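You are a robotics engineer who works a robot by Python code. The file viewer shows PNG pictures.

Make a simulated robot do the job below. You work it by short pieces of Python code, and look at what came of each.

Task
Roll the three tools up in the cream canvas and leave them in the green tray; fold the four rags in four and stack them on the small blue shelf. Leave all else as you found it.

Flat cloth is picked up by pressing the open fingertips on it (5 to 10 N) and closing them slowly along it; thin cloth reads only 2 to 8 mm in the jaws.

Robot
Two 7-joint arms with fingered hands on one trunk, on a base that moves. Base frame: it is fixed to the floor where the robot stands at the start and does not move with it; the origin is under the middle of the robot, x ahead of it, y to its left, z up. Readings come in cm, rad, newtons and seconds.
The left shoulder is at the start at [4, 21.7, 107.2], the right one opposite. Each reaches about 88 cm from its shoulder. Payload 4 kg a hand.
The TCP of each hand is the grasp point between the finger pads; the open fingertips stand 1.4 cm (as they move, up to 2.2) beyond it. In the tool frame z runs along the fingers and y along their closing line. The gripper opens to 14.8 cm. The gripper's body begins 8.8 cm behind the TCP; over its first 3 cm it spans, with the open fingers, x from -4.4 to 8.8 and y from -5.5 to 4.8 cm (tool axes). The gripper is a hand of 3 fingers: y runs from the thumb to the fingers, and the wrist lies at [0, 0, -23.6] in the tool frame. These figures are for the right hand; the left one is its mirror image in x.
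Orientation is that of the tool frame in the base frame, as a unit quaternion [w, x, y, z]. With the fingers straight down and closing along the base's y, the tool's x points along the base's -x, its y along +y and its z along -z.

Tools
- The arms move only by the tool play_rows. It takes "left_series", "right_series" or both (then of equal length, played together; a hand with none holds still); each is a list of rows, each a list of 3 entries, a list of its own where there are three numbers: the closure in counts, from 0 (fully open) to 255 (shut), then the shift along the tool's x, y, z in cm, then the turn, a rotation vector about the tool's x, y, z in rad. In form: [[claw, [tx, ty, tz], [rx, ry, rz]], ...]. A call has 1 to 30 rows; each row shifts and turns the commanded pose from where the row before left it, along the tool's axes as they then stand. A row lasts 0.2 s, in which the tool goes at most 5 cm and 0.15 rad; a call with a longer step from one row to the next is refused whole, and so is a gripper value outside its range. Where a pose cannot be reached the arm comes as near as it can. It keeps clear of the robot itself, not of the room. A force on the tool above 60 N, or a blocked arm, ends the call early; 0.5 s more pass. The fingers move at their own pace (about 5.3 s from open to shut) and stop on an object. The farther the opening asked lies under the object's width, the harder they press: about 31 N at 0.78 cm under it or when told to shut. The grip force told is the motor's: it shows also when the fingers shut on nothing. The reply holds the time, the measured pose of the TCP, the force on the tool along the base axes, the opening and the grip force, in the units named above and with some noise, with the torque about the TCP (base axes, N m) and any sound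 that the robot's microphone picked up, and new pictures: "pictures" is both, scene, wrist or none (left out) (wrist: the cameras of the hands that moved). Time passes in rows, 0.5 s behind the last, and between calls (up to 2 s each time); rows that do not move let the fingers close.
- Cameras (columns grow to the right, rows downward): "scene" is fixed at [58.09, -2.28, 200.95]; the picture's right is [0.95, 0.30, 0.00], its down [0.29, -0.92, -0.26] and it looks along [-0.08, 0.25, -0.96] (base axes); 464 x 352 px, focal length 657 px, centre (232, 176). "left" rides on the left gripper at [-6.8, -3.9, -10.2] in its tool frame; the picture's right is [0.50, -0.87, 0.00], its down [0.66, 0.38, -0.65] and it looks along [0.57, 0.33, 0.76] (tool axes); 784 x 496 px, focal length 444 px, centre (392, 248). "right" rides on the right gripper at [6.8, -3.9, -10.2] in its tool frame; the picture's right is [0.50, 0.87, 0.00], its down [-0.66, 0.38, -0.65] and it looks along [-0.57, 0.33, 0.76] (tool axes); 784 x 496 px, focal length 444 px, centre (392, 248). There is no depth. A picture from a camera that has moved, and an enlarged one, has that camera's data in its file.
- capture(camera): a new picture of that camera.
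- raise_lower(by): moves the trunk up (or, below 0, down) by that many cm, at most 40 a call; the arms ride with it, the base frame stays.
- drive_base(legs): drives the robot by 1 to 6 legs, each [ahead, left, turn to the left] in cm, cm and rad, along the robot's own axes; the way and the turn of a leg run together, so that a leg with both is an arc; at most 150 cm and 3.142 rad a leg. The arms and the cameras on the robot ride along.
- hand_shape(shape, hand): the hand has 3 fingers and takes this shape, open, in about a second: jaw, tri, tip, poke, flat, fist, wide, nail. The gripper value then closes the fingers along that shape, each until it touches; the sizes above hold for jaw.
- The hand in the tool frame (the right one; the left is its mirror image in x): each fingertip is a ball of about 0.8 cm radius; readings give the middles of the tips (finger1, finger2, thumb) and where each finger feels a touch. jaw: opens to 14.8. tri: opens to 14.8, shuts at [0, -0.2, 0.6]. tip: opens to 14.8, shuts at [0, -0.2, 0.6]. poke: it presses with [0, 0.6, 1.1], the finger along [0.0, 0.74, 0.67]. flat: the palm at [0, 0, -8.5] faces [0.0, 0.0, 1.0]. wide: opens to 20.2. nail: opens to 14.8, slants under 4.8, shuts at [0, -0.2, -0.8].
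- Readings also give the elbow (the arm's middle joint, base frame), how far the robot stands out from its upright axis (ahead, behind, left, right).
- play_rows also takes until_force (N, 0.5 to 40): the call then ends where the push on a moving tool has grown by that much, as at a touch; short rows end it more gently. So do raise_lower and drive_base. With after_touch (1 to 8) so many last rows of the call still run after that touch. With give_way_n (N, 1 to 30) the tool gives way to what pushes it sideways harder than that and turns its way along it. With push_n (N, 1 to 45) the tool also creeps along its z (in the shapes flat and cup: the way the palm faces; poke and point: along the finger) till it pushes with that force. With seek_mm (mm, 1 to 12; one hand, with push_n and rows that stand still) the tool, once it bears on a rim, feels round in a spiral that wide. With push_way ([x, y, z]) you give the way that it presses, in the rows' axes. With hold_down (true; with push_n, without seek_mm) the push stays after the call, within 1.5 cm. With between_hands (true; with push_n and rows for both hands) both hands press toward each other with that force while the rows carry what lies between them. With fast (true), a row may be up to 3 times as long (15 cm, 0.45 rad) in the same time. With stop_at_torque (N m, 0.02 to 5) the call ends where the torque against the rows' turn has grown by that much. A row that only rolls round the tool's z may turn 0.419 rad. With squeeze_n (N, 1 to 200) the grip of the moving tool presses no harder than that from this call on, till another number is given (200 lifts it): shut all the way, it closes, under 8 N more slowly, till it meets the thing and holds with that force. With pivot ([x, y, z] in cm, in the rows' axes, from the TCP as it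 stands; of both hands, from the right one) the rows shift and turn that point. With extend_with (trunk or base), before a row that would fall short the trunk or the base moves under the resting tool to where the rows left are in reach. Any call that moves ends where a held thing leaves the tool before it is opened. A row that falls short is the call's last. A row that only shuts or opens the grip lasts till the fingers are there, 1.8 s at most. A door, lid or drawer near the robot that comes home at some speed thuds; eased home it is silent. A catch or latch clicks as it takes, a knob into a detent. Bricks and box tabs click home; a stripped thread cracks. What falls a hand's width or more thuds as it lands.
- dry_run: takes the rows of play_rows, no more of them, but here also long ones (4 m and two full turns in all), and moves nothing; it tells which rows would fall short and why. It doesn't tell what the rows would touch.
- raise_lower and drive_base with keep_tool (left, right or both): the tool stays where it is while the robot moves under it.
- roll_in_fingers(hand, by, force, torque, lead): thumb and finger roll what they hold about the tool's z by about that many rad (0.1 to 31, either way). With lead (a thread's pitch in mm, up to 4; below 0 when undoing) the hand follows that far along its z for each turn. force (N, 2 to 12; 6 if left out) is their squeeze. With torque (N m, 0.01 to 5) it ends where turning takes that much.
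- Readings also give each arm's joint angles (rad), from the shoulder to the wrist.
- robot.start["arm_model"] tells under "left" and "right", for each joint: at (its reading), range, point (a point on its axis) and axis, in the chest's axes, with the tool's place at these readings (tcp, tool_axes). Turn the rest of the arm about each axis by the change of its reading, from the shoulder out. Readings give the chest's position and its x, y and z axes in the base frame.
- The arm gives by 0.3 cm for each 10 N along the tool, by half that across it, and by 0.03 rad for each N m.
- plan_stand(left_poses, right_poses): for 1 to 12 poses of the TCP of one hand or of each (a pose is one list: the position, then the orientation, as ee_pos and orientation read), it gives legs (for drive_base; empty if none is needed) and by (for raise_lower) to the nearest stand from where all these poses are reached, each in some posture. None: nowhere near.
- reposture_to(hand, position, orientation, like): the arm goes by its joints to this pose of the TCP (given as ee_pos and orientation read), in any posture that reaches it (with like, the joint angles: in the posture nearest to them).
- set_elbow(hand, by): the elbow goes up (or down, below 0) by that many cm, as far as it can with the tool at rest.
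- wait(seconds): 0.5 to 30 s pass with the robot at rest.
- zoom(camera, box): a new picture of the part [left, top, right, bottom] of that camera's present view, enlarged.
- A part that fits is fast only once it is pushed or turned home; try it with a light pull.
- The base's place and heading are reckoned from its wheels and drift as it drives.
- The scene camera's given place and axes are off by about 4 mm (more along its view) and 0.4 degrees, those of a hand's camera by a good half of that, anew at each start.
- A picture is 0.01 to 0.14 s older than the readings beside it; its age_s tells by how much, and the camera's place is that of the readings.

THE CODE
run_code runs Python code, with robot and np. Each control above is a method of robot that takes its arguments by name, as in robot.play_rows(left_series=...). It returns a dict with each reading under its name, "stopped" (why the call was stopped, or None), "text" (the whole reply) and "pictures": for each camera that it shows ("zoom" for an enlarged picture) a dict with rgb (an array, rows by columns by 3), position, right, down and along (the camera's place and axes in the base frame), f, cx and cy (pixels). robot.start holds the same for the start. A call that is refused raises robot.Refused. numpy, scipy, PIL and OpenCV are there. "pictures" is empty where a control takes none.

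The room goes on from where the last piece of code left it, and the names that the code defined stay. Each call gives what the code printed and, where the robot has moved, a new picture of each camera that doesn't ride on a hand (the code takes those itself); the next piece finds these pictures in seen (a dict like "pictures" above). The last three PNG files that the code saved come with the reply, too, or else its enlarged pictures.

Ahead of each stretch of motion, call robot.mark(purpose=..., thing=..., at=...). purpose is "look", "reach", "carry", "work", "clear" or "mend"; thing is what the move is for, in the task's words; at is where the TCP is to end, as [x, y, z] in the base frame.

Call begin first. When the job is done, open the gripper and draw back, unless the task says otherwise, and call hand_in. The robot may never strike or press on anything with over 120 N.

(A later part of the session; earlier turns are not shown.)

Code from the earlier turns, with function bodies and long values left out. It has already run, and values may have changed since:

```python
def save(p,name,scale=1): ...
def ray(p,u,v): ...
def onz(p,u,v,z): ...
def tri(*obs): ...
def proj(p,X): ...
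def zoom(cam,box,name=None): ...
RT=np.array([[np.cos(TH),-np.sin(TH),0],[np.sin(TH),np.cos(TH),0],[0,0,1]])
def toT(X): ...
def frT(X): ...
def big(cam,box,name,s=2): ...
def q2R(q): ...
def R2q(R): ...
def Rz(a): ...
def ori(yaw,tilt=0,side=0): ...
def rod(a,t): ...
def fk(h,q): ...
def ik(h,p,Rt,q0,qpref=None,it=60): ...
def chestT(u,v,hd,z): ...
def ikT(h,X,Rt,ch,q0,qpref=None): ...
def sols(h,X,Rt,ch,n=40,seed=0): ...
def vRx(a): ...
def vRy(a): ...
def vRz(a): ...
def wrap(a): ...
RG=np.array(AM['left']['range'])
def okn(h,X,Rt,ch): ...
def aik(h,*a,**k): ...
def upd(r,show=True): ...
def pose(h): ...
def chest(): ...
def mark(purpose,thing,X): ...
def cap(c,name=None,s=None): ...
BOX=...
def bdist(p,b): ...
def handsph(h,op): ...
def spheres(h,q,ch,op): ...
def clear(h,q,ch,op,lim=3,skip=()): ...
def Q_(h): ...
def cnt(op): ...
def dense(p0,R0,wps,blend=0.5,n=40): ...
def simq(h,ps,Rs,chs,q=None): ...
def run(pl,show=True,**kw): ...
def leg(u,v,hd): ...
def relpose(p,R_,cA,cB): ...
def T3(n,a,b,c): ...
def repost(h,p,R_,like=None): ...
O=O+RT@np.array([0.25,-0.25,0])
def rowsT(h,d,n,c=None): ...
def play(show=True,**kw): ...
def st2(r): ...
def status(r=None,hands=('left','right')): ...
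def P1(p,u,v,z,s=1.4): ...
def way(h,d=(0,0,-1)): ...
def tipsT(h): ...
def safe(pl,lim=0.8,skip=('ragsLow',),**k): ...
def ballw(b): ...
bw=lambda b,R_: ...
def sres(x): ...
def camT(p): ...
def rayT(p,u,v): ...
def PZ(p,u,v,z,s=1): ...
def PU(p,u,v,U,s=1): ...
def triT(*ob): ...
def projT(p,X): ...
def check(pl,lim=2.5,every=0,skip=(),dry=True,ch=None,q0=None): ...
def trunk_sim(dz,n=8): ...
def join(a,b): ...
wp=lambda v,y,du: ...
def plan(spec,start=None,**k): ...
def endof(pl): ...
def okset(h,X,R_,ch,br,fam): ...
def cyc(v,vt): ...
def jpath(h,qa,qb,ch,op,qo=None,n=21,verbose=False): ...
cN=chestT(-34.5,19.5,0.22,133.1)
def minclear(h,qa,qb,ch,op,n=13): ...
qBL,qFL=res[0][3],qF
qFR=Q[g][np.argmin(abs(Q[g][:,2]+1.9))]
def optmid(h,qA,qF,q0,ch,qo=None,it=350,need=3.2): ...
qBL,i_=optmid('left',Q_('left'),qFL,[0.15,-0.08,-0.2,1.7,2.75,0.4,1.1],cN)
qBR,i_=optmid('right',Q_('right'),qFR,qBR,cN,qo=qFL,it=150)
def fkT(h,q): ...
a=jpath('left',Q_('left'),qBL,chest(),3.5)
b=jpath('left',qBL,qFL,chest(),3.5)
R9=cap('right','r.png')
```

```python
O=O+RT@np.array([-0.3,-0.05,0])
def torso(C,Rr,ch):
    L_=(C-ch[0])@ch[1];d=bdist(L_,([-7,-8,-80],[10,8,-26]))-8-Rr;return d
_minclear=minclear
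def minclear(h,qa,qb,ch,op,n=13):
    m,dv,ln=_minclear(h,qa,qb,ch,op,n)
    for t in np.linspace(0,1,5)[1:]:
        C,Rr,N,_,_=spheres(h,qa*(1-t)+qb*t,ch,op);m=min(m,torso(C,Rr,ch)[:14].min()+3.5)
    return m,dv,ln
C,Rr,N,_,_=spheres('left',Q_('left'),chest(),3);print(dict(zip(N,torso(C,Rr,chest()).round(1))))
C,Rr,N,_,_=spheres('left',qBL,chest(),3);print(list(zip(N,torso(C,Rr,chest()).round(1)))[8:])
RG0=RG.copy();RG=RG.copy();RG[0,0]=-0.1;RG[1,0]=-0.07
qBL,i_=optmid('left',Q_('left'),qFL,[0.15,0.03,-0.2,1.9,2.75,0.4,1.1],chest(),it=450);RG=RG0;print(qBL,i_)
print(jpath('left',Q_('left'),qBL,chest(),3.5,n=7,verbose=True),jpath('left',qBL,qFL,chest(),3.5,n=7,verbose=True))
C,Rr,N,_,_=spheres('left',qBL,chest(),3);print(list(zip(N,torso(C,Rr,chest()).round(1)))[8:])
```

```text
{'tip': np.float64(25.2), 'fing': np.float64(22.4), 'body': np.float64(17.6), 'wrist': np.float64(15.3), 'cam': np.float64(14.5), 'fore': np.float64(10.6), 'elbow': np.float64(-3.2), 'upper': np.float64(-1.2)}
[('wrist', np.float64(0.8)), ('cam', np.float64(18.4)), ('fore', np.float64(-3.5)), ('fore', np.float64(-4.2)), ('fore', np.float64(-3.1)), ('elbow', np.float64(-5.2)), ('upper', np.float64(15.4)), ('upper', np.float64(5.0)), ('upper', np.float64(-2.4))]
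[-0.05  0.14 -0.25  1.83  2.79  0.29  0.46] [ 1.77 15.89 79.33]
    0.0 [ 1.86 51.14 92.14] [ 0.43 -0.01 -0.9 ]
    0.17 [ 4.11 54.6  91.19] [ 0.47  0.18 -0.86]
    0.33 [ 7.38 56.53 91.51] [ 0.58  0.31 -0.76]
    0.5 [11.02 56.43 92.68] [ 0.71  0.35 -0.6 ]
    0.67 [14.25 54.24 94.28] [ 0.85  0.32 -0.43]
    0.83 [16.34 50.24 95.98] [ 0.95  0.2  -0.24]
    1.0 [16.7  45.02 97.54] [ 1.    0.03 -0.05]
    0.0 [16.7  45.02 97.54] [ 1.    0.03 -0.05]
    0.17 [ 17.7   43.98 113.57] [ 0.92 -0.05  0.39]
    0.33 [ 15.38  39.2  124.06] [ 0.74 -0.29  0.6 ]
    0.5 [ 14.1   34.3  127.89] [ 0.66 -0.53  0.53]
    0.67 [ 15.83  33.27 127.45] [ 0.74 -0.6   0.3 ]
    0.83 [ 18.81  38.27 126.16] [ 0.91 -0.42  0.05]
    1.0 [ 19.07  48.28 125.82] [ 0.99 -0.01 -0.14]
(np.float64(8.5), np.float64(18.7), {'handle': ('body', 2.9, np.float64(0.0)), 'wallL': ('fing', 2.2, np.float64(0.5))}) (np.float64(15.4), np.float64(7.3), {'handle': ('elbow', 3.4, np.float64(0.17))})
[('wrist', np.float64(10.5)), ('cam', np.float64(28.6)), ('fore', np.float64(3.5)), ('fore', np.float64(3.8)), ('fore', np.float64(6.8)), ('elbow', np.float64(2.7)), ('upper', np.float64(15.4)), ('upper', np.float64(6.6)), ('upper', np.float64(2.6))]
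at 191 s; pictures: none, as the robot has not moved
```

```python
for X,tl,sd in[((16,47,95),65,18),((17,47.5,96),72,25),((17,48,97),78,30)]:
    Rb=Rz(np.radians(sd*0.45))@ori(0,tl)
    pl=plan({'left':[(X,Rb)]},v=3,w=0.1);sm=check(pl)['left'];q=sm[-1][0]
    C,Rr,N,_,_=spheres('left',q,chest(),3);print('torso',torso(C,Rr,chest())[8:14].round(1))
    print(jpath('left',q,qFL,chest(),3.5,n=7,verbose=True))
```

```text
left 9 rows; end q [ 0.   -0.03 -0.09  1.98  2.84  0.98  2.89] elb [-31.61  40.43  96.73] maxerr 1.68 close: {}
dry: ['every row is in reach']
arm-arm (16.2, 'cam', 'tip', 9)
torso [11.7 22.5 -0.6  2.2  7.  -3.1]
    0.0 [16.   47.01 95.  ] [ 0.9   0.13 -0.42]
    0.17 [ 18.15  53.6  112.65] [0.92 0.36 0.14]
    0.33 [ 15.19  50.96 128.21] [0.76 0.21 0.62]
    0.5 [ 12.56  42.91 135.7 ] [ 0.63 -0.17  0.76]
    0.67 [ 13.95  36.81 134.97] [ 0.7  -0.45  0.56]
    0.83 [ 17.93  38.52 130.21] [ 0.89 -0.4   0.19]
    1.0 [ 19.07  48.28 125.82] [ 0.99 -0.01 -0.14]
(np.float64(15.5), np.float64(9.3), {})
left 10 rows; end q [-0.02 -0.09 -0.05  1.92  2.84  0.76  2.95] elb [-31.71  38.15  96.83] maxerr 1.36 close: {}
dry: ['every row is in reach']
arm-arm (16.0, 'cam', 'tip', 10)
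torso [11.3 23.8 -2.5  0.9  6.2 -5.3]
    0.0 [17.   47.51 96.  ] [ 0.93  0.19 -0.31]
    0.17 [ 18.23  52.5  113.3 ] [0.91 0.34 0.23]
    0.33 [ 15.46  49.01 127.69] [0.75 0.14 0.65]
    0.5 [ 13.32  41.29 134.22] [ 0.64 -0.23  0.73]
    0.67 [ 14.75  36.13 133.34] [ 0.72 -0.48  0.51]
    0.83 [ 18.28  38.49 129.19] [ 0.9  -0.4   0.16]
    1.0 [ 19.07  48.28 125.82] [ 0.99 -0.01 -0.14]
(np.float64(14.9), np.float64(9.1), {})
left 11 rows; end q [-0.04 -0.14 -0.02  1.9   2.84  0.57  2.98] elb [-32.24  36.55  96.96] maxerr 1.21 close: {}
dry: ["left hand would fall short: row 10, 11 (row 10: the arm would meet the robot's body; short by 0.8 cm and 0.052 rad; another posture of the arm reaches the last pose; with extend_with the robot looks for a place from which the rows are in reach)"]
arm-arm (16.4, 'cam', 'tip', 11)
torso [10.7 24.3 -3.9 -0.3  5.3 -6.7]
    0.0 [16.96 48.16 97.  ] [ 0.95  0.24 -0.21]
    0.17 [ 17.72  51.6  113.85] [0.9  0.32 0.3 ]
    0.33 [ 15.28  47.4  127.13] [0.74 0.08 0.66]
    0.5 [ 13.66  40.   132.84] [ 0.66 -0.28  0.7 ]
    0.67 [ 15.22  35.63 131.87] [ 0.73 -0.5   0.47]
    0.83 [ 18.48  38.52 128.3 ] [ 0.91 -0.4   0.13]
    1.0 [ 19.07  48.28 125.82] [ 0.99 -0.01 -0.14]
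(np.float64(14.5), np.float64(9.0), {})
at 191 s; pictures: scene
```

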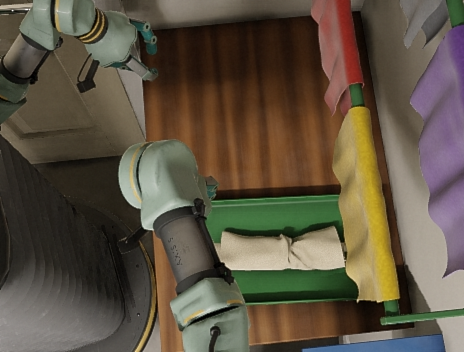

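```python
Rb=Rz(np.radians(12))@ori(-25,70)
pl=plan({'left':[((19,48,96),Rb)]},v=3,w=0.12)
if safe(pl):
    r=run(pl,show=False);status(r,['left'])
    j=jpath('left',Q_('left'),qFL,chest(),3.5);print(j)
    if j[0]<17 and j[1]>4 and all(v[1]>2.5 for v in j[2].values()):
        r=repost('left',*fkT('left',qFL),like=qFL)
        L9=cap('left','l.png')
```

```text
left 9 rows; end q [ 0.05 -0.15 -0.    1.87  2.84  0.82  2.43] elb [-29.    36.97  97.29] maxerr 0.24 close: {}
dry: ['every row is in reach']
arm-arm (16.6, 'wrist', 'fing', 9)
SAFE
L p [18.82 47.95 96.13] z [ 0.92  0.19 -0.34] y [ 0.39 -0.35  0.85] open 3.47 grip 0.2 F [-0.17 -0.15  4.5 ] elb [-30.  39.  97.] q [ 0.05 -0.07 -0.08  1.9   2.77  0.84  2.56]
t 194.8 base [-34.29  18.66] 0.212 chest z 133.08
(np.float64(15.1), np.float64(9.0), {})
STOPPED: stopped (left hand): the arm was blocked (forearm on something outside); the commanded pose is now the measured one
  * the left forearm leant on something, up to 40 N 
  * stops so far 1
L p [ 23.6   44.05 128.17] z [ 0.86 -0.04  0.5 ] y [ 0.13 -0.95 -0.3 ] open 3.47 grip 0.0 F [-1.24 -1.65  7.3 ] elb [-20.  53. 102.] q [ 0.43  0.25 -0.41  1.95  2.24  0.35  2.24]
R p [  8.11  19.41 102.98] z [ 0.08 -0.   -1.  ] y [-0.15  0.99 -0.01] open 4.09 grip 0.0 F [-0.1 -0.5  1.5] elb [ 10.  -7. 132.] q [ 1.57  0.46 -1.8   2.08 -2.28  1.67  2.78]
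t 196.7 base [-34.28  18.64] 0.212 chest z 133.14
at 197 s; pictures: scene, l.png
```

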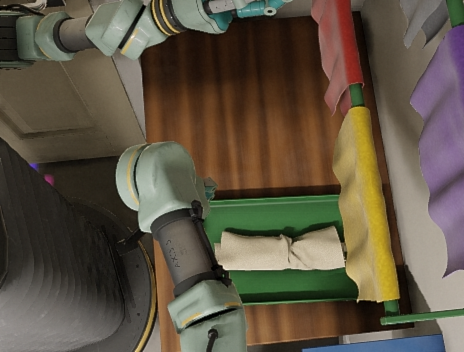

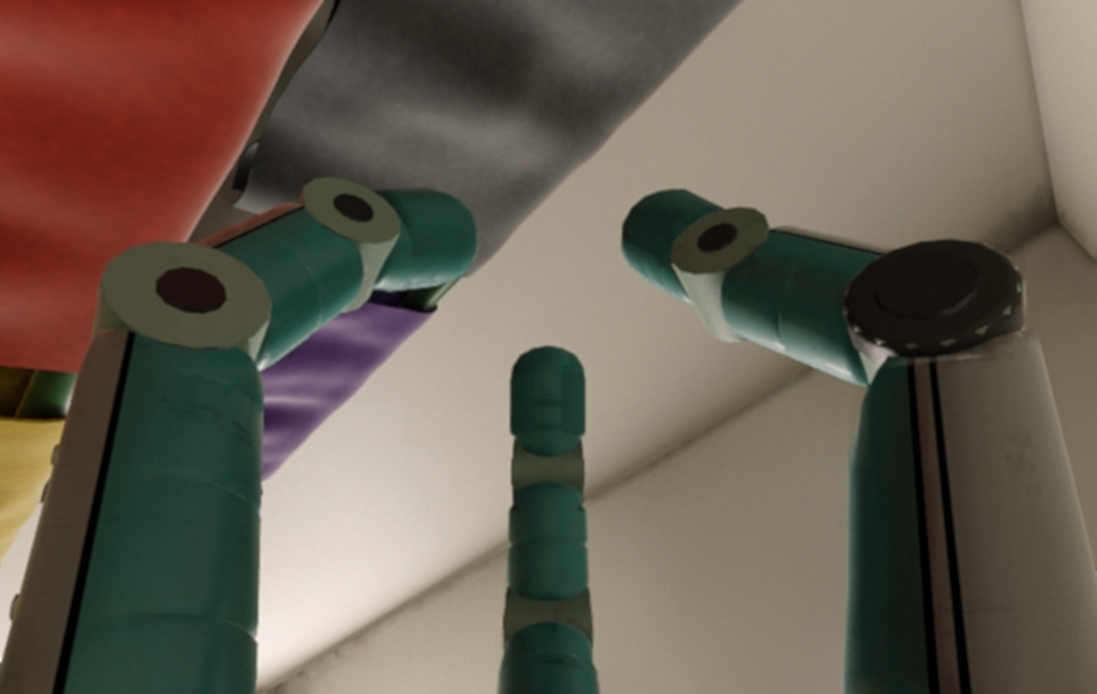

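```python
print(r['text'][-600:])
Zd=big('scene',[0,0,160,120],'z1.png')
C,Rr,N,_,_=spheres('left',Q_('left'),chest(),3.5);print([(n,c.round(1).tolist()) for n,c in zip(N,C)][8:])
p,R_=pose('left');Q,E=aik('left',p,R_,chest(),q3=np.linspace(-.6,.3,19))
for q,e in zip(Q,E):
    if q[1]<1: print(q,e.round(1))
```

```text
ips: [[2.37, 1.38, 0.65], [-2.36, 1.42, 0.61], [0.03, -2.85, 0.59]]
right_joint angles: [1.571, 0.463, -1.801, 2.084, -2.278, 1.674, 2.779]
right_elbow: [58.1, -8.0, 132.5]
the left forearm leant on something, up to 40 N
trunk travel left (down, up): [-50.2, 0.3]
robot x, y, heading: [7.03, -1.43, 0.613]
stands out: [65.0, 28.0, 36.0, 42.0]
chest position: [7.19, -0.97, 133.14]
chest axes: [[0.8174, 0.576, -0.0033], [-0.576, 0.8174, 0.0019], [0.0038, 0.0004, 1.0]]
stops so far: 1
stopped (left hand): the arm was blocked (forearm on something outside); the commanded pose is now the measured one
[('wrist', [2.8, 44.7, 116.5]), ('cam', [16.5, 50.1, 118.6]), ('fore', [-14.1, 50.5, 105.7]), ('fore', [-8.5, 48.6, 109.3]), ('fore', [-2.8, 46.7, 112.9]), ('elbow', [-19.8, 52.4, 102.1]), ('upper', [-35.1, 40.8, 133.3]), ('upper', [-30.0, 44.6, 123.0]), ('upper', [-25.0, 48.4, 112.7])]
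[ 0.52  0.4  -0.6   1.93  1.94  0.54  2.57] [-19.   57.4 104.8]
[ 0.5   0.37 -0.55  1.93  1.99  0.49  2.52] [-19.2  56.2 104. ]
[ 0.47  0.33 -0.5   1.93  2.04  0.43  2.46] [-19.4  55.  103.3]
[ 0.45  0.29 -0.45  1.93  2.12  0.38  2.38] [-19.5  53.7 102.7]
[ 0.43  0.25 -0.4   1.93  2.22  0.33  2.27] [-19.7  52.3 102.1]
[ 0.42  0.2  -0.35  1.93  2.37  0.28  2.12] [-19.7  50.8 101.5]
[ 0.4   0.16 -0.3   1.93  2.57  0.24  1.91] [-19.8  49.2 101.1]
[ 0.37  0.01 -0.15  1.93 -2.82  0.22  0.91] [-19.6  44.3 100.2]
[ 0.36 -0.04 -0.1   1.93 -2.59  0.26  0.63] [-19.5  42.6 100.2]
[ 0.36 -0.09 -0.05  1.93 -2.43  0.31  0.41] [-19.3  40.8 100.2]
[ 0.35 -0.14  0.    1.93 -2.33  0.36  0.24] [-19.   39.2 100.4]
[ 0.36 -0.19  0.05  1.93 -2.27  0.42  0.11] [-18.7  37.5 100.7]
[ 0.36 -0.24  0.1   1.93 -2.23  0.49  0.01] [-18.4  35.9 101.1]
[ 0.37 -0.29  0.15  1.93 -2.22  0.55 -0.08] [-18.   34.3 101.5]
[ 0.37 -0.34  0.2   1.93 -2.21  0.61 -0.16] [-17.6  32.9 102.1]
[ 0.52  0.4  -0.6   1.93 -0.92 -0.54 -0.29] [-19.   57.4 104.8]
[ 0.5   0.37 -0.55  1.93 -0.91 -0.49 -0.37] [-19.2  56.2 104. ]
[ 0.47  0.33 -0.5   1.93 -0.88 -0.43 -0.46] [-19.4  55.  103.3]
[ 0.45  0.29 -0.45  1.93 -0.83 -0.38 -0.57] [-19.5  53.7 102.7]
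[ 0.43  0.25 -0.4   1.93 -0.75 -0.33 -0.7 ] [-19.7  52.3 102.1]
[ 0.42  0.2  -0.35  1.93 -0.63 -0.28 -0.88] [-19.7  50.8 101.5]
[ 0.4   0.16 -0.3   1.93 -0.45 -0.24 -1.12] [-19.8  49.2 101.1]
[ 0.39  0.11 -0.25  1.93 -0.2  -0.21 -1.42] [-19.8  47.6 100.7]
[ 0.37  0.06 -0.2   1.93  0.12 -0.21 -1.78] [-19.7  46.  100.4]
[ 0.37  0.01 -0.15  1.93  0.43 -0.22 -2.12] [-19.6  44.3 100.2]
[ 0.36 -0.04 -0.1   1.93  0.68 -0.26 -2.39] [-19.5  42.6 100.2]
[ 0.36 -0.09 -0.05  1.93  0.86 -0.31 -2.58] [-19.3  40.8 100.2]
[ 0.35 -0.14  0.    1.93  0.99 -0.36 -2.71] [-19.   39.2 100.4]
[ 0.36 -0.19  0.05  1.93  1.09 -0.42 -2.81] [-18.7  37.5 100.7]
[ 0.36 -0.24  0.1   1.93  1.15 -0.49 -2.89] [-18.4  35.9 101.1]
[ 0.37 -0.29  0.15  1.93  1.21 -0.55 -2.94] [-18.   34.3 101.5]
at 197 s; pictures: z1.png
```

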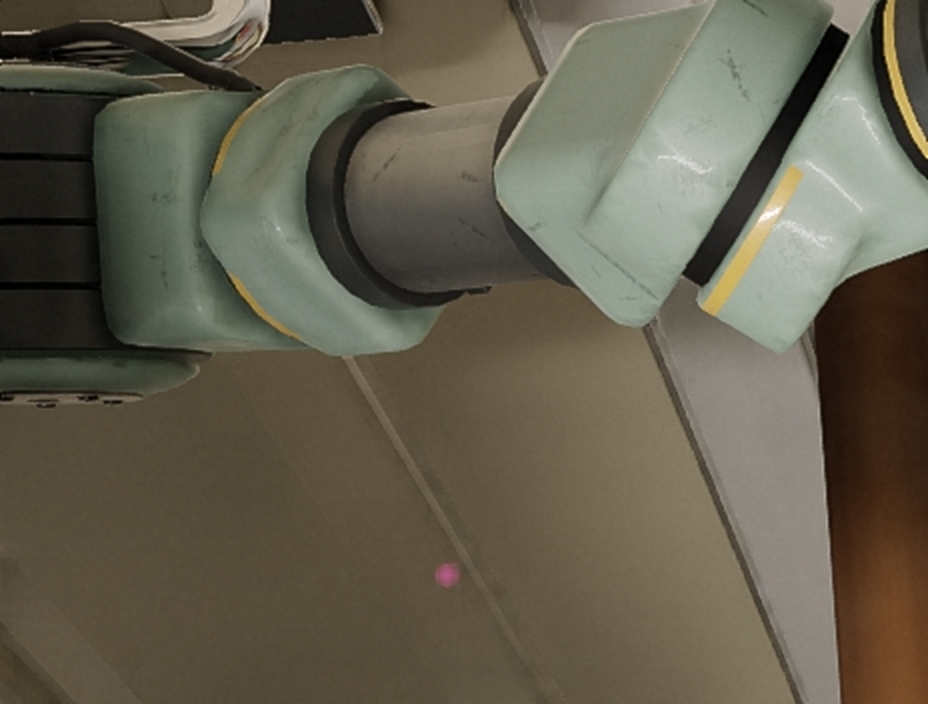

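```python
def plan_j(h,qs,v=2.5,w=0.12,cl=None,n=12):
    qs=[Q_(h)]+[np.array(q,float) for q in qs];wps=[];p0,R0=pose(h);f0=fkT(h,qs[0]);dp=p0-f0[0]
    for a,b in zip(qs[:-1],qs[1:]):
        for t in np.linspace(0,1,n+1)[1:]:
            p,R_=fkT(h,a*(1-t)+b*t);wps.append((p+dp,R_,cl))
    return plan({h:wps},v=v,w=w,blend=0.5)
qs=[[0.33,0.05,-0.2,2.05,2.24,0.0,1.9],[0.35,0,-0.1,2.15,2.1,-0.35,1.5],[0.42,-0.03,0,2.25,1.3,-0.7,0.9],[0.54,-0.05,0.1,2.3,0.8,-1.7,0.36]]
pl=plan_j('left',qs);sm=check(pl,every=2,dry=False)
print(pl['left']['ps'][::4])
```

```text
0 [ 0.43  0.25 -0.4   1.93  2.24  0.33  2.26] [-19.67  52.17 102.04] 0.01 {'handle': ('elbow', -4.0), 'ragsLow': ('tip', 2.4)}
   2 [ 0.4   0.18 -0.33  1.97  2.12  0.2   2.24] [-20.06  49.94 101.14] 0.0 {'handle': ('elbow', -1.7)}
   4 [ 0.34  0.04 -0.19  2.02  1.98 -0.02  2.2 ] [-20.76  45.13  99.83] 0.01 {}
   6 [ 0.33 -0.05 -0.09  2.05  1.94 -0.22  2.09] [-20.38  41.93  99.74] 0.0 {}
   8 [ 0.33 -0.11 -0.02  2.08  1.95 -0.39  1.94] [-19.81  40.06  99.99] 0.0 {}
   10 [ 0.34 -0.14  0.02  2.11  1.98 -0.52  1.77] [-19.32  39.12 100.25] 0.0 {}
   12 [ 0.35 -0.16  0.05  2.13  1.96 -0.6   1.62] [-18.9   38.74 100.48] 0.0 {}
   14 [ 0.37 -0.16  0.06  2.15  1.9  -0.66  1.48] [-18.49  38.67 100.68] 0.0 {}
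   16 [ 0.38 -0.16  0.07  2.16  1.83 -0.71  1.34] [-18.11  38.74 100.87] 0.0 {}
   18 [ 0.39 -0.16  0.08  2.18  1.75 -0.75  1.21] [-17.77  38.91 101.05] 0.0 {}
   20 [ 0.4  -0.16  0.09  2.19  1.66 -0.78  1.09] [-17.44  39.15 101.21] 0.0 {}
   22 [ 0.41 -0.15  0.09  2.21  1.56 -0.81  0.97] [-17.13  39.43 101.37] 0.0 {}
   24 [ 0.42 -0.15  0.1   2.22  1.45 -0.84  0.85] [-16.82  39.71 101.54] 0.0 {}
   26 [ 0.44 -0.12  0.09  2.23  1.35 -0.9   0.77] [-16.59  40.77 101.65] 0.0 {}
   28 [ 0.45 -0.08  0.07  2.24  1.24 -0.98  0.72] [-16.38  42.18 101.81] 0.0 {}
   30 [ 0.46 -0.04  0.05  2.25  1.13 -1.06  0.67] [-16.18  43.62 102.02] 0.0 {}
   32 [ 0.48  0.    0.03  2.26  1.02 -1.16  0.63] [-16.02  45.13 102.29] 0.0 {}
   34 [ 0.49  0.05  0.    2.26  0.92 -1.27  0.6 ] [-15.9   46.74 102.63] 0.0 {'handle': ('elbow', 1.5)}
   36 [ 0.51  0.09 -0.03  2.27  0.84 -1.39  0.57] [-15.82  48.5  103.08] 0.0 {'handle': ('elbow', -0.3)}
   38 [ 0.53  0.15 -0.05  2.28  0.77 -1.54  0.56] [-15.79  50.35 103.63] 0.0 {'handle': ('elbow', -2.2)}
left 39 rows; end q [ 0.53  0.16 -0.06  2.28  0.75 -1.58  0.56] elb [-15.79  50.79 103.77] maxerr 0.01 close: {'handle': ('elbow', -4.0, 0), 'ragsLow': ('tip', 2.4, 0)}
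arm-arm (10.2, 'cam', 'wrist', 32)
[[ 23.6   44.05 128.17]
 [ 18.09  42.97 133.46]
 [ 14.    41.4  137.6 ]
 [ 11.13  39.53 139.88]
 [ 11.11  38.34 140.24]
 [ 11.96  37.87 139.99]
 [ 13.46  38.53 139.34]
 [ 15.99  38.5  136.58]
 [ 18.6   40.51 132.72]
 [ 20.18  45.05 128.56]]
at 197 s; pictures: none, as the robot has not moved
```

```python
def part(pl,a,b=None):
    return {h:dict(rows=d['rows'][a:b],cs=d['cs'][a:(None if b is None else b+1)],ps=d['ps'][a:(None if b is None else b+1)],Rs=d['Rs'][a:(None if b is None else b+1)]) for h,d in pl.items()}
p1=part(pl,0,9)
print(robot.dry_run(left_series=p1['left']['rows'])['text'].split('\n')[0])
mark('mend','red rag',p1['left']['ps'][-1])
r=run(p1)
Zd=big('scene',[0,0,160,120],'z1.png');L9=cap('left','l.png')
```

```text
every row is in reach
  * the left forearm leant on something, up to 10 N 
  * stops so far 1
L p [ 13.17  41.28 138.39] z [ 0.56 -0.17  0.81] y [ 0.72 -0.38 -0.58] open 3.47 grip 0.1 F [-2.41 -1.58  7.2 ] elb [-20.  41. 100.] q [ 0.34 -0.1  -0.03  2.12  1.94 -0.4   1.86]
R p [  8.13  19.56 102.96] z [ 0.08 -0.   -1.  ] y [-0.15  0.99 -0.01] open 4.09 grip 0.0 F [0.01 0.54 0.6 ] elb [ 10.  -7. 132.] q [ 1.57  0.46 -1.8   2.09 -2.28  1.67  2.78]
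t 199.9 base [-34.29  18.66] 0.212 chest z 133.12
at 200 s; pictures: scene, z1.png, l.png
```

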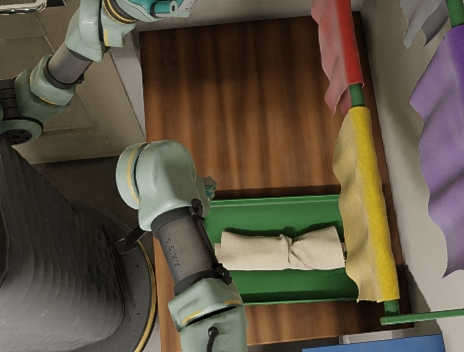

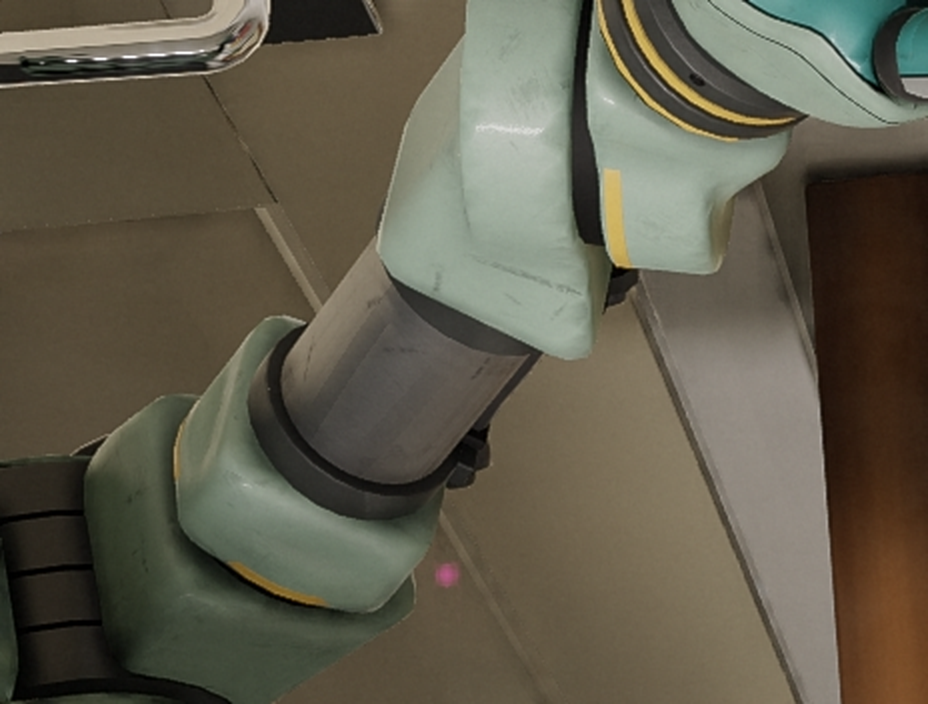

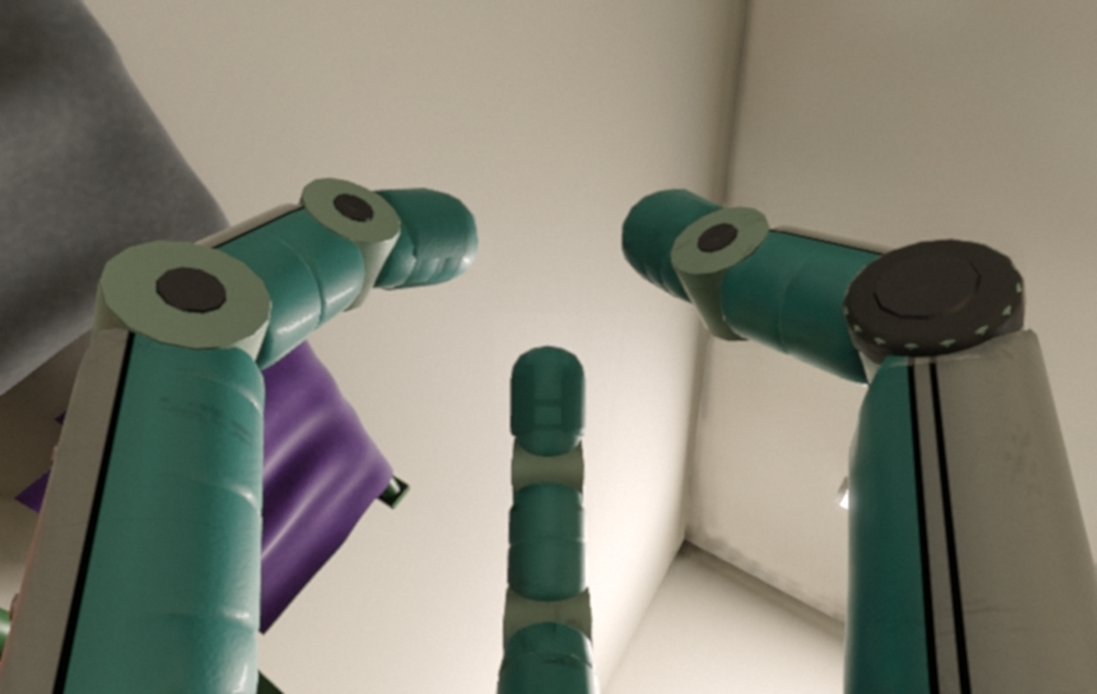

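```python
BOX['handle']=([-28,58.5,97],[-11,62,105])
def vis(h,p,R_,X):
    s=1 if h=='right' else -1;c=p+R_@np.array([6.8*s,-3.9,-10.2]);M=R_@np.column_stack([[.5,.87*s,0],[-.66*s,.38,-.65],[-.57*s,.33,.76]]);d=M.T@(np.array(X,float)-c)
    return (np.array([392+444*d[0]/d[2],248+444*d[1]/d[2]])*1.4).round().astype(int).tolist() if d[2]>0 else None
qs=[[0.42,-0.1,0,2.2,1.3,-0.6,1.0],[0.56,-0.12,0.05,2.15,0.72,-1.55,0.4]]
pl=plan_j('left',qs,w=0.145,v=3);sm=check(pl,every=3,dry=False)
for i in range(0,len(pl['left']['ps']),3): print(i,pl['left']['ps'][i],pl['left']['Rs'][i][:,2],pl['left']['Rs'][i][:,1],[vis('left',pl['left']['ps'][i],pl['left']['Rs'][i],X) for X in[(38,57,143),(38,57,128),(38,32,128),(30.5,56,124),(30.5,56,110)]])
plL=pl;qLe=sm['left'][-1][0]
qs=[[1.62,0.8,-1.82,2.1,-1.6,0.6,2.0],[1.66,0.85,-1.82,2.1,-1.2,-0.1,1.6],[1.75,0.7,-1.85,2.05,0.2,-0.6,0.6],[2.0,0.2,-1.9,2.0,1.6,-2.1,-0.2]]
pl=plan_j('right',qs,w=0.145,v=3.5);sm=check(pl,every=3,dry=False,q0={'left':qLe})
for i in range(0,len(pl['right']['ps']),3): print(i,pl['right']['ps'][i],pl['right']['Rs'][i][:,2],pl['right']['Rs'][i][:,1])
```

```text
0 [ 0.34 -0.11 -0.01  2.1   1.96 -0.42  1.85] [-19.58  40.14 100.01] 0.02 {}
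   3 [ 0.36 -0.13  0.01  2.11  1.84 -0.49  1.66] [-18.9   39.84 100.34] 0.0 {}
   6 [ 0.38 -0.14  0.02  2.14  1.69 -0.55  1.43] [-18.17  39.73 100.72] 0.0 {}
   9 [ 0.4  -0.13  0.03  2.16  1.53 -0.6   1.19] [-17.5   39.92 101.07] 0.0 {}
   12 [ 0.42 -0.13  0.03  2.18  1.37 -0.63  0.95] [-16.9   40.36 101.39] 0.0 {}
   15 [ 0.45 -0.08 -0.01  2.17  1.17 -0.77  0.86] [-16.21  42.32 101.81] 0.0 {}
   18 [ 0.49 -0.02 -0.05  2.16  0.98 -0.94  0.78] [-15.53  44.39 102.39] 0.0 {}
   21 [ 0.52  0.05 -0.1   2.14  0.81 -1.13  0.72] [-14.9   46.82 103.16] 0.0 {}
   24 [ 0.57  0.12 -0.16  2.13  0.68 -1.37  0.68] [-14.33  49.65 104.24] 0.0 {'handle': ('elbow', 1.5), 'ragsLow': ('tip', 2.3)}
left 25 rows; end q [ 0.58  0.14 -0.17  2.13  0.67 -1.42  0.67] elb [-14.24  50.11 104.45] maxerr 0.02 close: {'handle': ('elbow', 1.1, 25), 'ragsLow': ('tip', 2.1, 25)}
arm-arm (9.4, 'cam', 'wrist', 20)
0 [ 13.17  41.28 138.39] [ 0.56 -0.17  0.81] [ 0.72 -0.38 -0.58] [[-366, -684], [-2152, -828], [-56, 431], [-6426, -1459], None]
3 [ 13.23  40.49 138.95] [ 0.56 -0.22  0.8 ] [ 0.81 -0.04 -0.59] [[-364, -261], [-1062, 136], [135, 527], [-1818, 433], [-7600, 3483]]
6 [ 13.56  39.78 139.4 ] [ 0.59 -0.26  0.77] [ 0.8   0.36 -0.49] [[-193, 116], [-396, 528], [343, 581], [-609, 782], [-1039, 1613]]
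9 [ 14.12  39.45 139.67] [ 0.62 -0.28  0.73] [ 0.65  0.7  -0.29] [[18, 334], [5, 667], [536, 584], [-67, 868], [-91, 1364]]
12 [ 14.92  39.53 139.75] [ 0.66 -0.28  0.69] [ 0.41  0.91 -0.02] [[216, 441], [295, 708], [726, 541], [281, 878], [388, 1254]]
15 [ 17.73  38.36 137.19] [ 0.76 -0.35  0.54] [0.21 0.93 0.29] [[278, 466], [445, 674], [805, 384], [472, 828], [688, 1100]]
18 [ 20.71  38.7  133.65] [ 0.87 -0.34  0.35] [0.07 0.8  0.6 ] [[315, 467], [548, 598], [801, 178], [609, 733], [907, 904]]
21 [ 23.16  40.87 129.61] [ 0.95 -0.27  0.14] [0.03 0.54 0.84] [[322, 461], [593, 497], [662, -59], [681, 606], [1042, 659]]
24 [ 24.47  44.75 125.5 ] [ 0.99 -0.11 -0.08] [0.1  0.22 0.97] [[289, 468], [560, 396], [314, -266], [665, 468], [1052, 372]]
   0 [ 1.57  0.46 -1.8   2.07 -2.27  1.67  2.77] [ 10.21  -7.42 132.34] 0.0 {}
   3 [ 1.5   0.58 -1.7   2.07 -2.13  1.45  2.48] [  9.17 -11.55 130.48] 0.0 {}
   6 [ 1.4   0.71 -1.54  2.08 -1.94  1.16  2.15] [  7.21 -16.15 128.11] 0.0 {}
   9 [ 1.28  0.81 -1.37  2.08 -1.78  0.86  1.89] [  5.1  -19.44 125.94] 0.0 {}
   12 [ 1.19  0.81 -1.21  2.09 -1.73  0.56  1.76] [  4.32 -19.84 123.96] 0.0 {}
   15 [ 1.09  0.71 -1.01  2.06 -2.25  0.47  2.16] [  4.83 -17.08 120.97] 0.0 {}
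   18 [ 1.14  0.58 -1.    2.03 -2.83  1.    2.29] [  6.87 -12.47 121.2 ] 0.0 {'ragsLow': ('tip', 1.3)}
   21 [ 1.92  0.48 -1.97  2.03 -2.84  1.13  2.92] [  8.44  -8.74 143.55] 7.75 {'ragsLow': ('tip', 0.0)}
   24 [ 2.23  0.19 -2.34  2.01 -2.83  1.17  2.9 ] [  4.29   0.25 153.89] 0.0 {'ragsLow': ('tip', 1.0)}
   27 [ 2.38 -0.02 -2.46  2.   -2.55  1.19  2.61] [ -0.23   6.91 158.01] 0.0 {'ragsLow': ('tip', 2.2)}
   30 [ 2.48 -0.18 -2.52  1.99 -2.34  1.19  2.32] [ -4.47  11.72 159.9 ] 0.0 {}
right 30 rows; end q [ 2.48 -0.18 -2.52  1.99 -2.34  1.19  2.32] elb [ -4.47  11.72 159.9 ] maxerr 7.75 close: {'ragsLow': ('tip', -0.7, 22)}
arm-arm (5.5, 'cam', 'tip', 12)
0 [  8.13  19.56 102.96] [ 0.08 -0.   -1.  ] [-0.15  0.99 -0.01]
3 [  7.4   21.54 103.92] [-0.02  0.23 -0.97] [-0.39  0.89  0.22]
6 [  7.65  24.35 107.64] [-0.09  0.54 -0.84] [-0.59  0.65  0.48]
9 [  9.91  26.77 114.03] [-0.05  0.81 -0.59] [-0.73  0.38  0.57]
12 [ 12.77  29.35 122.3 ] [ 0.06  0.96 -0.28] [-0.86  0.19  0.47]
15 [ 18.22  30.96 129.87] [ 0.28  0.96 -0.02] [-0.88  0.26  0.38]
18 [ 24.88  31.28 127.72] [ 0.58  0.79 -0.2 ] [-0.74  0.61  0.26]
21 [ 26.98  31.03 126.64] [ 0.75  0.56 -0.34] [-0.62  0.78 -0.09]
24 [ 26.68  29.42 125.77] [ 0.83  0.33 -0.45] [-0.52  0.72 -0.45]
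27 [ 25.25  27.55 126.06] [ 0.87  0.11 -0.48] [-0.47  0.47 -0.75]
30 [ 23.7   26.28 127.19] [ 0.89 -0.05 -0.46] [-0.44  0.18 -0.88]
at 200 s; pictures: none, as the robot has not moved
```

```python
def jac(h,q):
    pp,RR,pts,axs=fk(h,q);return np.vstack([np.cross(axs,pp-pts).T,30*axs.T])
def plan_fb(h,segs,v=3,w=0.14,cl=None,step=0.04):
    """segs: list of joint increments; each is followed as far as least-norm motion allows"""
    q=Q_(h);p0,R0=pose(h);dp=p0-fkT(h,q)[0];wps=[]
    for d in segs:
        d=np.array(d,float);n=int(np.abs(d).max()/step)+1
        for i in range(n):
            J=jac(h,q);Pn=J.T@np.linalg.inv(J@J.T+1e-3*np.eye(6))@J;q=q+Pn@d/n
            if i%3==2 or i==n-1:
                p,R_=fkT(h,q);wps.append((p+dp,R_,cl))
        print('  seg end',q,fkT(h,q)[0])
    return plan({h:wps},v=v,w=w,blend=0.5)
pl=plan_fb('right',[[0.25,0.45,-0.2,0.05,0.5,-1.3,-0.6],[0.05,0.1,0,0,0.1,-0.8,-0.1],[-0.1,0.1,0.1,0,2.0,-0.3,-1.6],[0.1,-0.45,0,-0.1,1.0,-1.1,-0.6]],v=3.5,w=0.145)
sm=check(pl,every=3,dry=False,q0={'left':qLe})
for i in range(0,len(pl['right']['ps']),3): print(i,pl['right']['ps'][i],pl['right']['Rs'][i][:,2],pl['right']['Rs'][i][:,1])
```

```text
seg end [ 1.44  0.94 -1.5   2.14 -2.01  0.82  1.92] [ 15.82  20.99 115.43]
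  seg end [ 1.34  1.03 -1.3   2.14 -1.9   0.14  1.72] [ 18.07  22.29 132.36]
  seg end [ 1.17  1.12 -1.12  2.14 -1.35 -0.11  1.53] [ 20.16  16.51 137.83]
  seg end [ 1.26  0.66 -1.1   2.04 -0.36 -1.2   0.92] [ 28.83  17.53 149.29]
   0 [ 1.57  0.46 -1.8   2.07 -2.27  1.67  2.77] [ 10.21  -7.42 132.34] 0.0 {}
   3 [ 1.53  0.62 -1.72  2.09 -2.22  1.41  2.48] [  8.72 -13.18 131.46] 0.0 {}
   6 [ 1.48  0.8  -1.6   2.11 -2.11  1.09  2.16] [  6.   -19.12 130.53] 0.0 {}
   9 [ 1.42  0.94 -1.48  2.12 -2.    0.76  1.9 ] [  3.06 -23.5  129.89] 0.0 {}
   12 [ 1.36  0.99 -1.36  2.12 -1.95  0.41  1.78] [  1.83 -24.87 128.97] 0.01 {}
   15 [ 1.44  1.06 -1.45  2.12 -1.73 -0.05  1.73] [  0.3  -26.8  130.74] 0.02 {}
   18 [ 1.28  1.07 -1.25  2.11 -1.27 -0.34  1.56] [ -0.4  -27.16 128.38] 0.01 {}
   21 [ 1.28  0.86 -1.2   2.06 -0.79 -0.81  1.25] [  4.17 -21.25 126.88] 0.01 {}
   24 [ 1.29  0.67 -1.16  2.02 -0.37 -1.23  0.98] [  7.26 -15.17 126.09] 0.0 {}
right 24 rows; end q [ 1.29  0.67 -1.16  2.02 -0.37 -1.23  0.98] elb [  7.26 -15.17 126.09] maxerr 0.02 close: {}
arm-arm (12.3, 'cam', 'tip', 11)
0 [  8.13  19.56 102.96] [ 0.08 -0.   -1.  ] [-0.15  0.99 -0.01]
3 [ 10.72  20.58 104.89] [ 0.09  0.26 -0.96] [-0.4   0.89  0.2 ]
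6 [ 13.74  21.41 109.54] [ 0.14  0.55 -0.82] [-0.66  0.67  0.34]
9 [ 16.57  21.59 116.47] [ 0.23  0.78 -0.58] [-0.84  0.46  0.28]
12 [ 18.26  23.02 125.28] [ 0.29  0.92 -0.25] [-0.94  0.33  0.11]
15 [ 18.35  21.23 133.69] [0.29 0.95 0.08] [-0.96  0.29  0.03]
18 [ 20.94  17.41 140.85] [0.39 0.83 0.39] [-0.92  0.33  0.21]
21 [ 24.63  17.58 148.37] [0.52 0.54 0.66] [-0.85  0.45  0.29]
24 [ 29.17  17.69 149.04] [0.73 0.28 0.63] [-0.63  0.63  0.45]
at 200 s; pictures: none, as the robot has not moved
```

```python
import inspect
print(BOX)
Sx=cap('scene','s.png'); Lx=cap('left','l.png'); Rx=cap('right','r.png')
```

```text
{'wallL': ([-200, 62, 0], [200, 100, 300]), 'wallB': ([45.3, -200, 0], [100, 200, 300]), 'table': ([0, 0, 78], [45, 62, 81.8]), 'handle': ([-28, 58.5, 97], [-11, 62, 105]), 'ragsLow': ([28.3, 0, 109], [34, 60, 125]), 'ragsUp': ([35, 0, 127], [42, 60, 145]), 'shelf': ([23, -45, 93], [45, -1.5, 96]), 'bracket': ([29, -1.5, 120], [45, 1, 146])}
at 200 s; pictures: s.png, l.png, r.png
```

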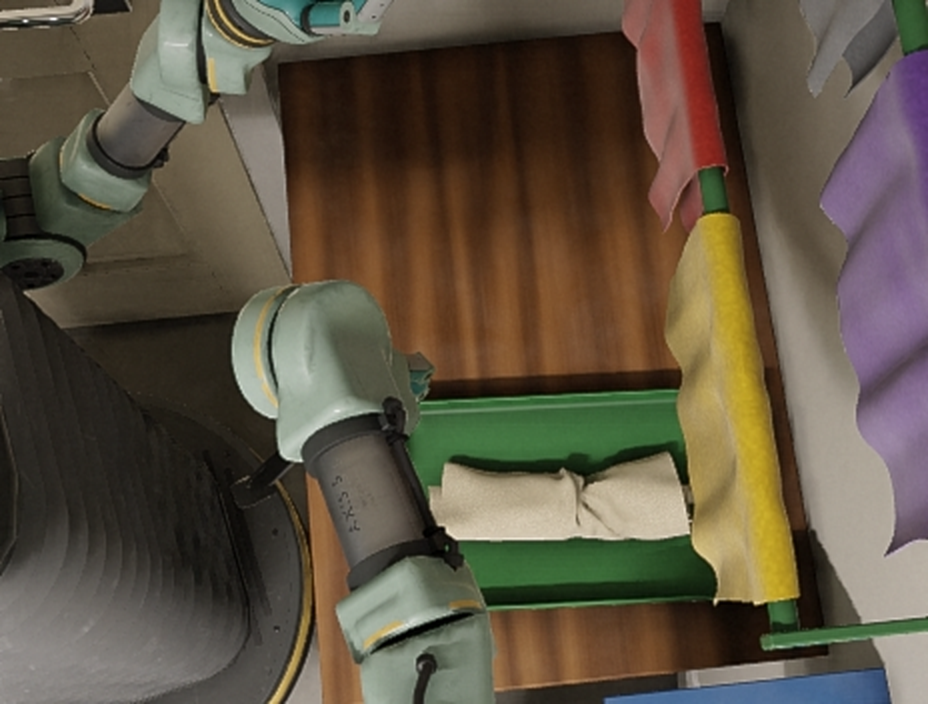

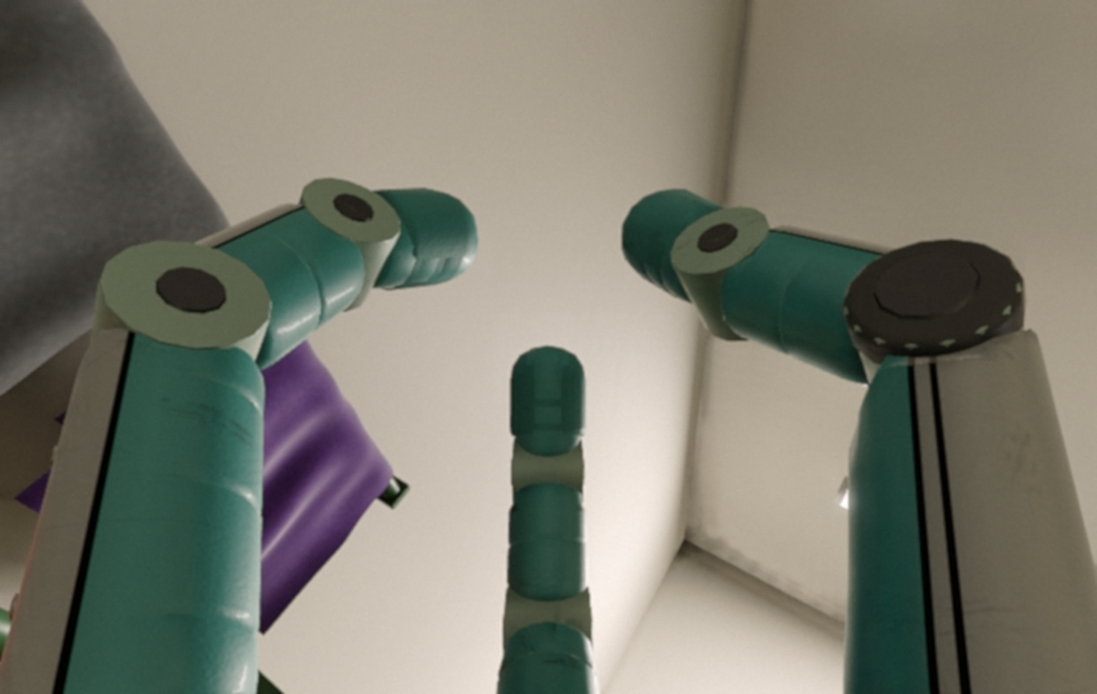

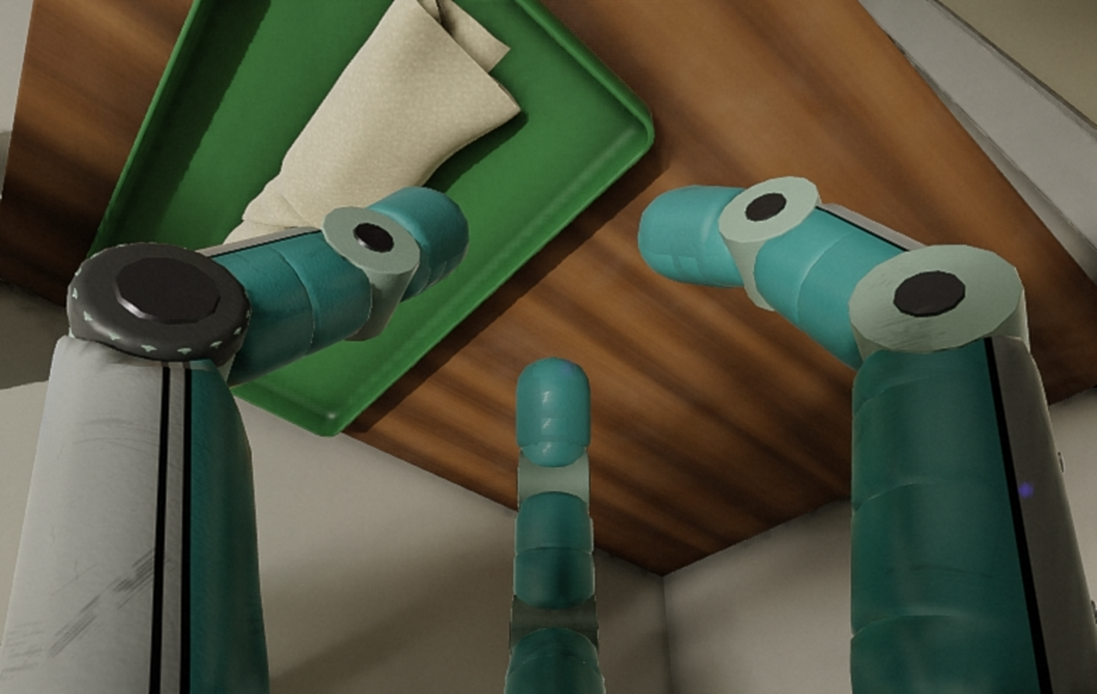

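```python
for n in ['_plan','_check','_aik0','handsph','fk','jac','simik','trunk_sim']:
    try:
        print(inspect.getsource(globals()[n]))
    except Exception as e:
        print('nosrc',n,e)
print(RG)
status()
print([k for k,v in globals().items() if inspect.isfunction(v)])
```

```text
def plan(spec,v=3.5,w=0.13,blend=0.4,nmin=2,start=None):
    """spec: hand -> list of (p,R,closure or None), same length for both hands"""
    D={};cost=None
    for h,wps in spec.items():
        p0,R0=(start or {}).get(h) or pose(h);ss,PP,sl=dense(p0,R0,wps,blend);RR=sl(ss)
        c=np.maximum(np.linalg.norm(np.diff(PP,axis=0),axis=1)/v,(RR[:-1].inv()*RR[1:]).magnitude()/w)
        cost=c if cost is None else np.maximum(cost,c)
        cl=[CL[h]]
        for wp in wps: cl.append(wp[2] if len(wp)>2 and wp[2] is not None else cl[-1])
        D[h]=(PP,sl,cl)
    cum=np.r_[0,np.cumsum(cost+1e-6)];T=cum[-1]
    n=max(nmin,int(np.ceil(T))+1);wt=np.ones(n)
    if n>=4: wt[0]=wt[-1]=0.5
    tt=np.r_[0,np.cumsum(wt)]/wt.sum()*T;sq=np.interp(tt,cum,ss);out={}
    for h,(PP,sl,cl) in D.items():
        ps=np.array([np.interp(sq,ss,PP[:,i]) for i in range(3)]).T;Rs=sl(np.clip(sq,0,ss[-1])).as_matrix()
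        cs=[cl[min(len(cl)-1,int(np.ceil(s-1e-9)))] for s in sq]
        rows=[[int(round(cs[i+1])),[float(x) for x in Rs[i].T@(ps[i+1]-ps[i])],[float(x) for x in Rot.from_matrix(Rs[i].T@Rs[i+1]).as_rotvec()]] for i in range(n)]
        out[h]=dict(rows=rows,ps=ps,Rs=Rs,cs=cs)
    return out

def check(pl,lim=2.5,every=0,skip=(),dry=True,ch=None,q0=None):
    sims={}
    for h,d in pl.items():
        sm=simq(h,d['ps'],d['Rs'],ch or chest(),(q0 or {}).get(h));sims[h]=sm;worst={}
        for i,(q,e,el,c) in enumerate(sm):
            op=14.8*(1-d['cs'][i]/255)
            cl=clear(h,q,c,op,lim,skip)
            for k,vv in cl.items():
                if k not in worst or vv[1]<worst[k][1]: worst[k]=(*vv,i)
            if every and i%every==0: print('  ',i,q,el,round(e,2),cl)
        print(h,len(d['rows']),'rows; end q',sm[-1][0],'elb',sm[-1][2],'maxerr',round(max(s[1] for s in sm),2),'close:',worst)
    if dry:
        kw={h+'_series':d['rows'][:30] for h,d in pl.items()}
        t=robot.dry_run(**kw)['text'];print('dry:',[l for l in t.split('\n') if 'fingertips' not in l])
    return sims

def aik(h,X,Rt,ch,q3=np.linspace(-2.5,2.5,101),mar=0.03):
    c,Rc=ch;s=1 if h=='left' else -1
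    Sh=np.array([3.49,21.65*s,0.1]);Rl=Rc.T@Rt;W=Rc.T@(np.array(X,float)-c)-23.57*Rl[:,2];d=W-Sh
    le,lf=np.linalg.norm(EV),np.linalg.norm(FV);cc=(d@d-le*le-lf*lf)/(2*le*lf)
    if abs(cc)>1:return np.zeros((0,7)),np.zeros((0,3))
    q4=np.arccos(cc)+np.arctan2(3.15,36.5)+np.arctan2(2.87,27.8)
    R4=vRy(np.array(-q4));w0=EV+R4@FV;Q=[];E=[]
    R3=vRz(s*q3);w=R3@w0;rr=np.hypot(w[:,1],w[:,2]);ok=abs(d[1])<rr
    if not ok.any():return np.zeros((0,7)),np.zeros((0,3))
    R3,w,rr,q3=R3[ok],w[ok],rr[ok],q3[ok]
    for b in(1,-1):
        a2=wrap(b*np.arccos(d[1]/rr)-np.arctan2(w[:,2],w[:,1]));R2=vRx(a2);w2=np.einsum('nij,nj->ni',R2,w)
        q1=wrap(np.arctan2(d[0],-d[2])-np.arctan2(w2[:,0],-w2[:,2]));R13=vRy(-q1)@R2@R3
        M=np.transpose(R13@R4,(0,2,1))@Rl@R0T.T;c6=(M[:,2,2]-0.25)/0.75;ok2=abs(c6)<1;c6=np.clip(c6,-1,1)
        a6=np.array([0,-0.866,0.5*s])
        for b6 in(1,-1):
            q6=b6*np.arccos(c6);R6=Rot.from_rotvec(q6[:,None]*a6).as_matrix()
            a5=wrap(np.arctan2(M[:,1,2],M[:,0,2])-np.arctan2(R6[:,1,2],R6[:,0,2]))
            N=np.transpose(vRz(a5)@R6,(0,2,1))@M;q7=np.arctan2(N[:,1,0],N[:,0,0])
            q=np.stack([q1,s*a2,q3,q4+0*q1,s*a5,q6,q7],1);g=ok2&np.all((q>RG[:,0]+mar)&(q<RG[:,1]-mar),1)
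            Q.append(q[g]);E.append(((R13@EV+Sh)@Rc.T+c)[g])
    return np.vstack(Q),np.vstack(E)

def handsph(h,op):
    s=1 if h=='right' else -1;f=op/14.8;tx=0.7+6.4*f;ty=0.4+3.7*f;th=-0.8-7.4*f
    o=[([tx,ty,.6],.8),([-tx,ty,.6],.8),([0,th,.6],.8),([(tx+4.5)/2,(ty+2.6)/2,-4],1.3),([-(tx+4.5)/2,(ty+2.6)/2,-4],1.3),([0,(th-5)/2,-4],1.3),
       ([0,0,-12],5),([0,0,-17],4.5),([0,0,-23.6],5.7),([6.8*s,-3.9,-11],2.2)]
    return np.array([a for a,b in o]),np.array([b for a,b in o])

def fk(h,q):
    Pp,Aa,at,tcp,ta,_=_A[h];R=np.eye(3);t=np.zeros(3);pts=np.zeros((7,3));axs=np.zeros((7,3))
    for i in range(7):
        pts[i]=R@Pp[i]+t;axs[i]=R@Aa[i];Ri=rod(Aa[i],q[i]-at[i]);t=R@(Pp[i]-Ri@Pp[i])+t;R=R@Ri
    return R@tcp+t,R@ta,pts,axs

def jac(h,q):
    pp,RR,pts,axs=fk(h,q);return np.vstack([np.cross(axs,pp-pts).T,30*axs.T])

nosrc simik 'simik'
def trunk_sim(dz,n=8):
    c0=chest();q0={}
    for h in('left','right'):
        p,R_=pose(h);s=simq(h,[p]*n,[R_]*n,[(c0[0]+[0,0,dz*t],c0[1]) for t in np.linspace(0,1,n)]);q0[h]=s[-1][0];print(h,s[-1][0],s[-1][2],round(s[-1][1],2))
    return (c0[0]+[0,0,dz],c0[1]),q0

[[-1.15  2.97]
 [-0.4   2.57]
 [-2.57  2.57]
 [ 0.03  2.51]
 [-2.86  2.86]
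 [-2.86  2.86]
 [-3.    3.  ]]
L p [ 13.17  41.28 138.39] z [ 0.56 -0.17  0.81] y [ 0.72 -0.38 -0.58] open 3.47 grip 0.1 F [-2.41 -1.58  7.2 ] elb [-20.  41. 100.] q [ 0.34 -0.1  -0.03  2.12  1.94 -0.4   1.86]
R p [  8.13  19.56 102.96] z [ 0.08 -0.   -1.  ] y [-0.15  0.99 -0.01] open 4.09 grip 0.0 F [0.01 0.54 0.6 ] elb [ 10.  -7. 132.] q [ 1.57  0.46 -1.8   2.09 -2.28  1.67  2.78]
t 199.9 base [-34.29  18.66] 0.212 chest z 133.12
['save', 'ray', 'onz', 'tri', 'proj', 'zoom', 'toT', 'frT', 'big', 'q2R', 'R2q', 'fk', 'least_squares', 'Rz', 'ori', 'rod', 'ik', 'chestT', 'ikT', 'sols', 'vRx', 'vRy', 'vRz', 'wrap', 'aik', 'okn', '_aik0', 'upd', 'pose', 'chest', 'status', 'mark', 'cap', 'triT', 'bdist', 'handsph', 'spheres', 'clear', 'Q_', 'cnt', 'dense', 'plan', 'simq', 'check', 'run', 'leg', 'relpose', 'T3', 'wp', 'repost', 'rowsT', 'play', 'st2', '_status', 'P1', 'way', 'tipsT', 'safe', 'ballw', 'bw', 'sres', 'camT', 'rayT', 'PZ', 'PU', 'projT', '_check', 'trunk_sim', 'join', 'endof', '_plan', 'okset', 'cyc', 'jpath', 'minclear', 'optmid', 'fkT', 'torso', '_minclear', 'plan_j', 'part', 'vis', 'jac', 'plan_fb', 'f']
at 200 s; pictures: none, as the robot has not moved
```

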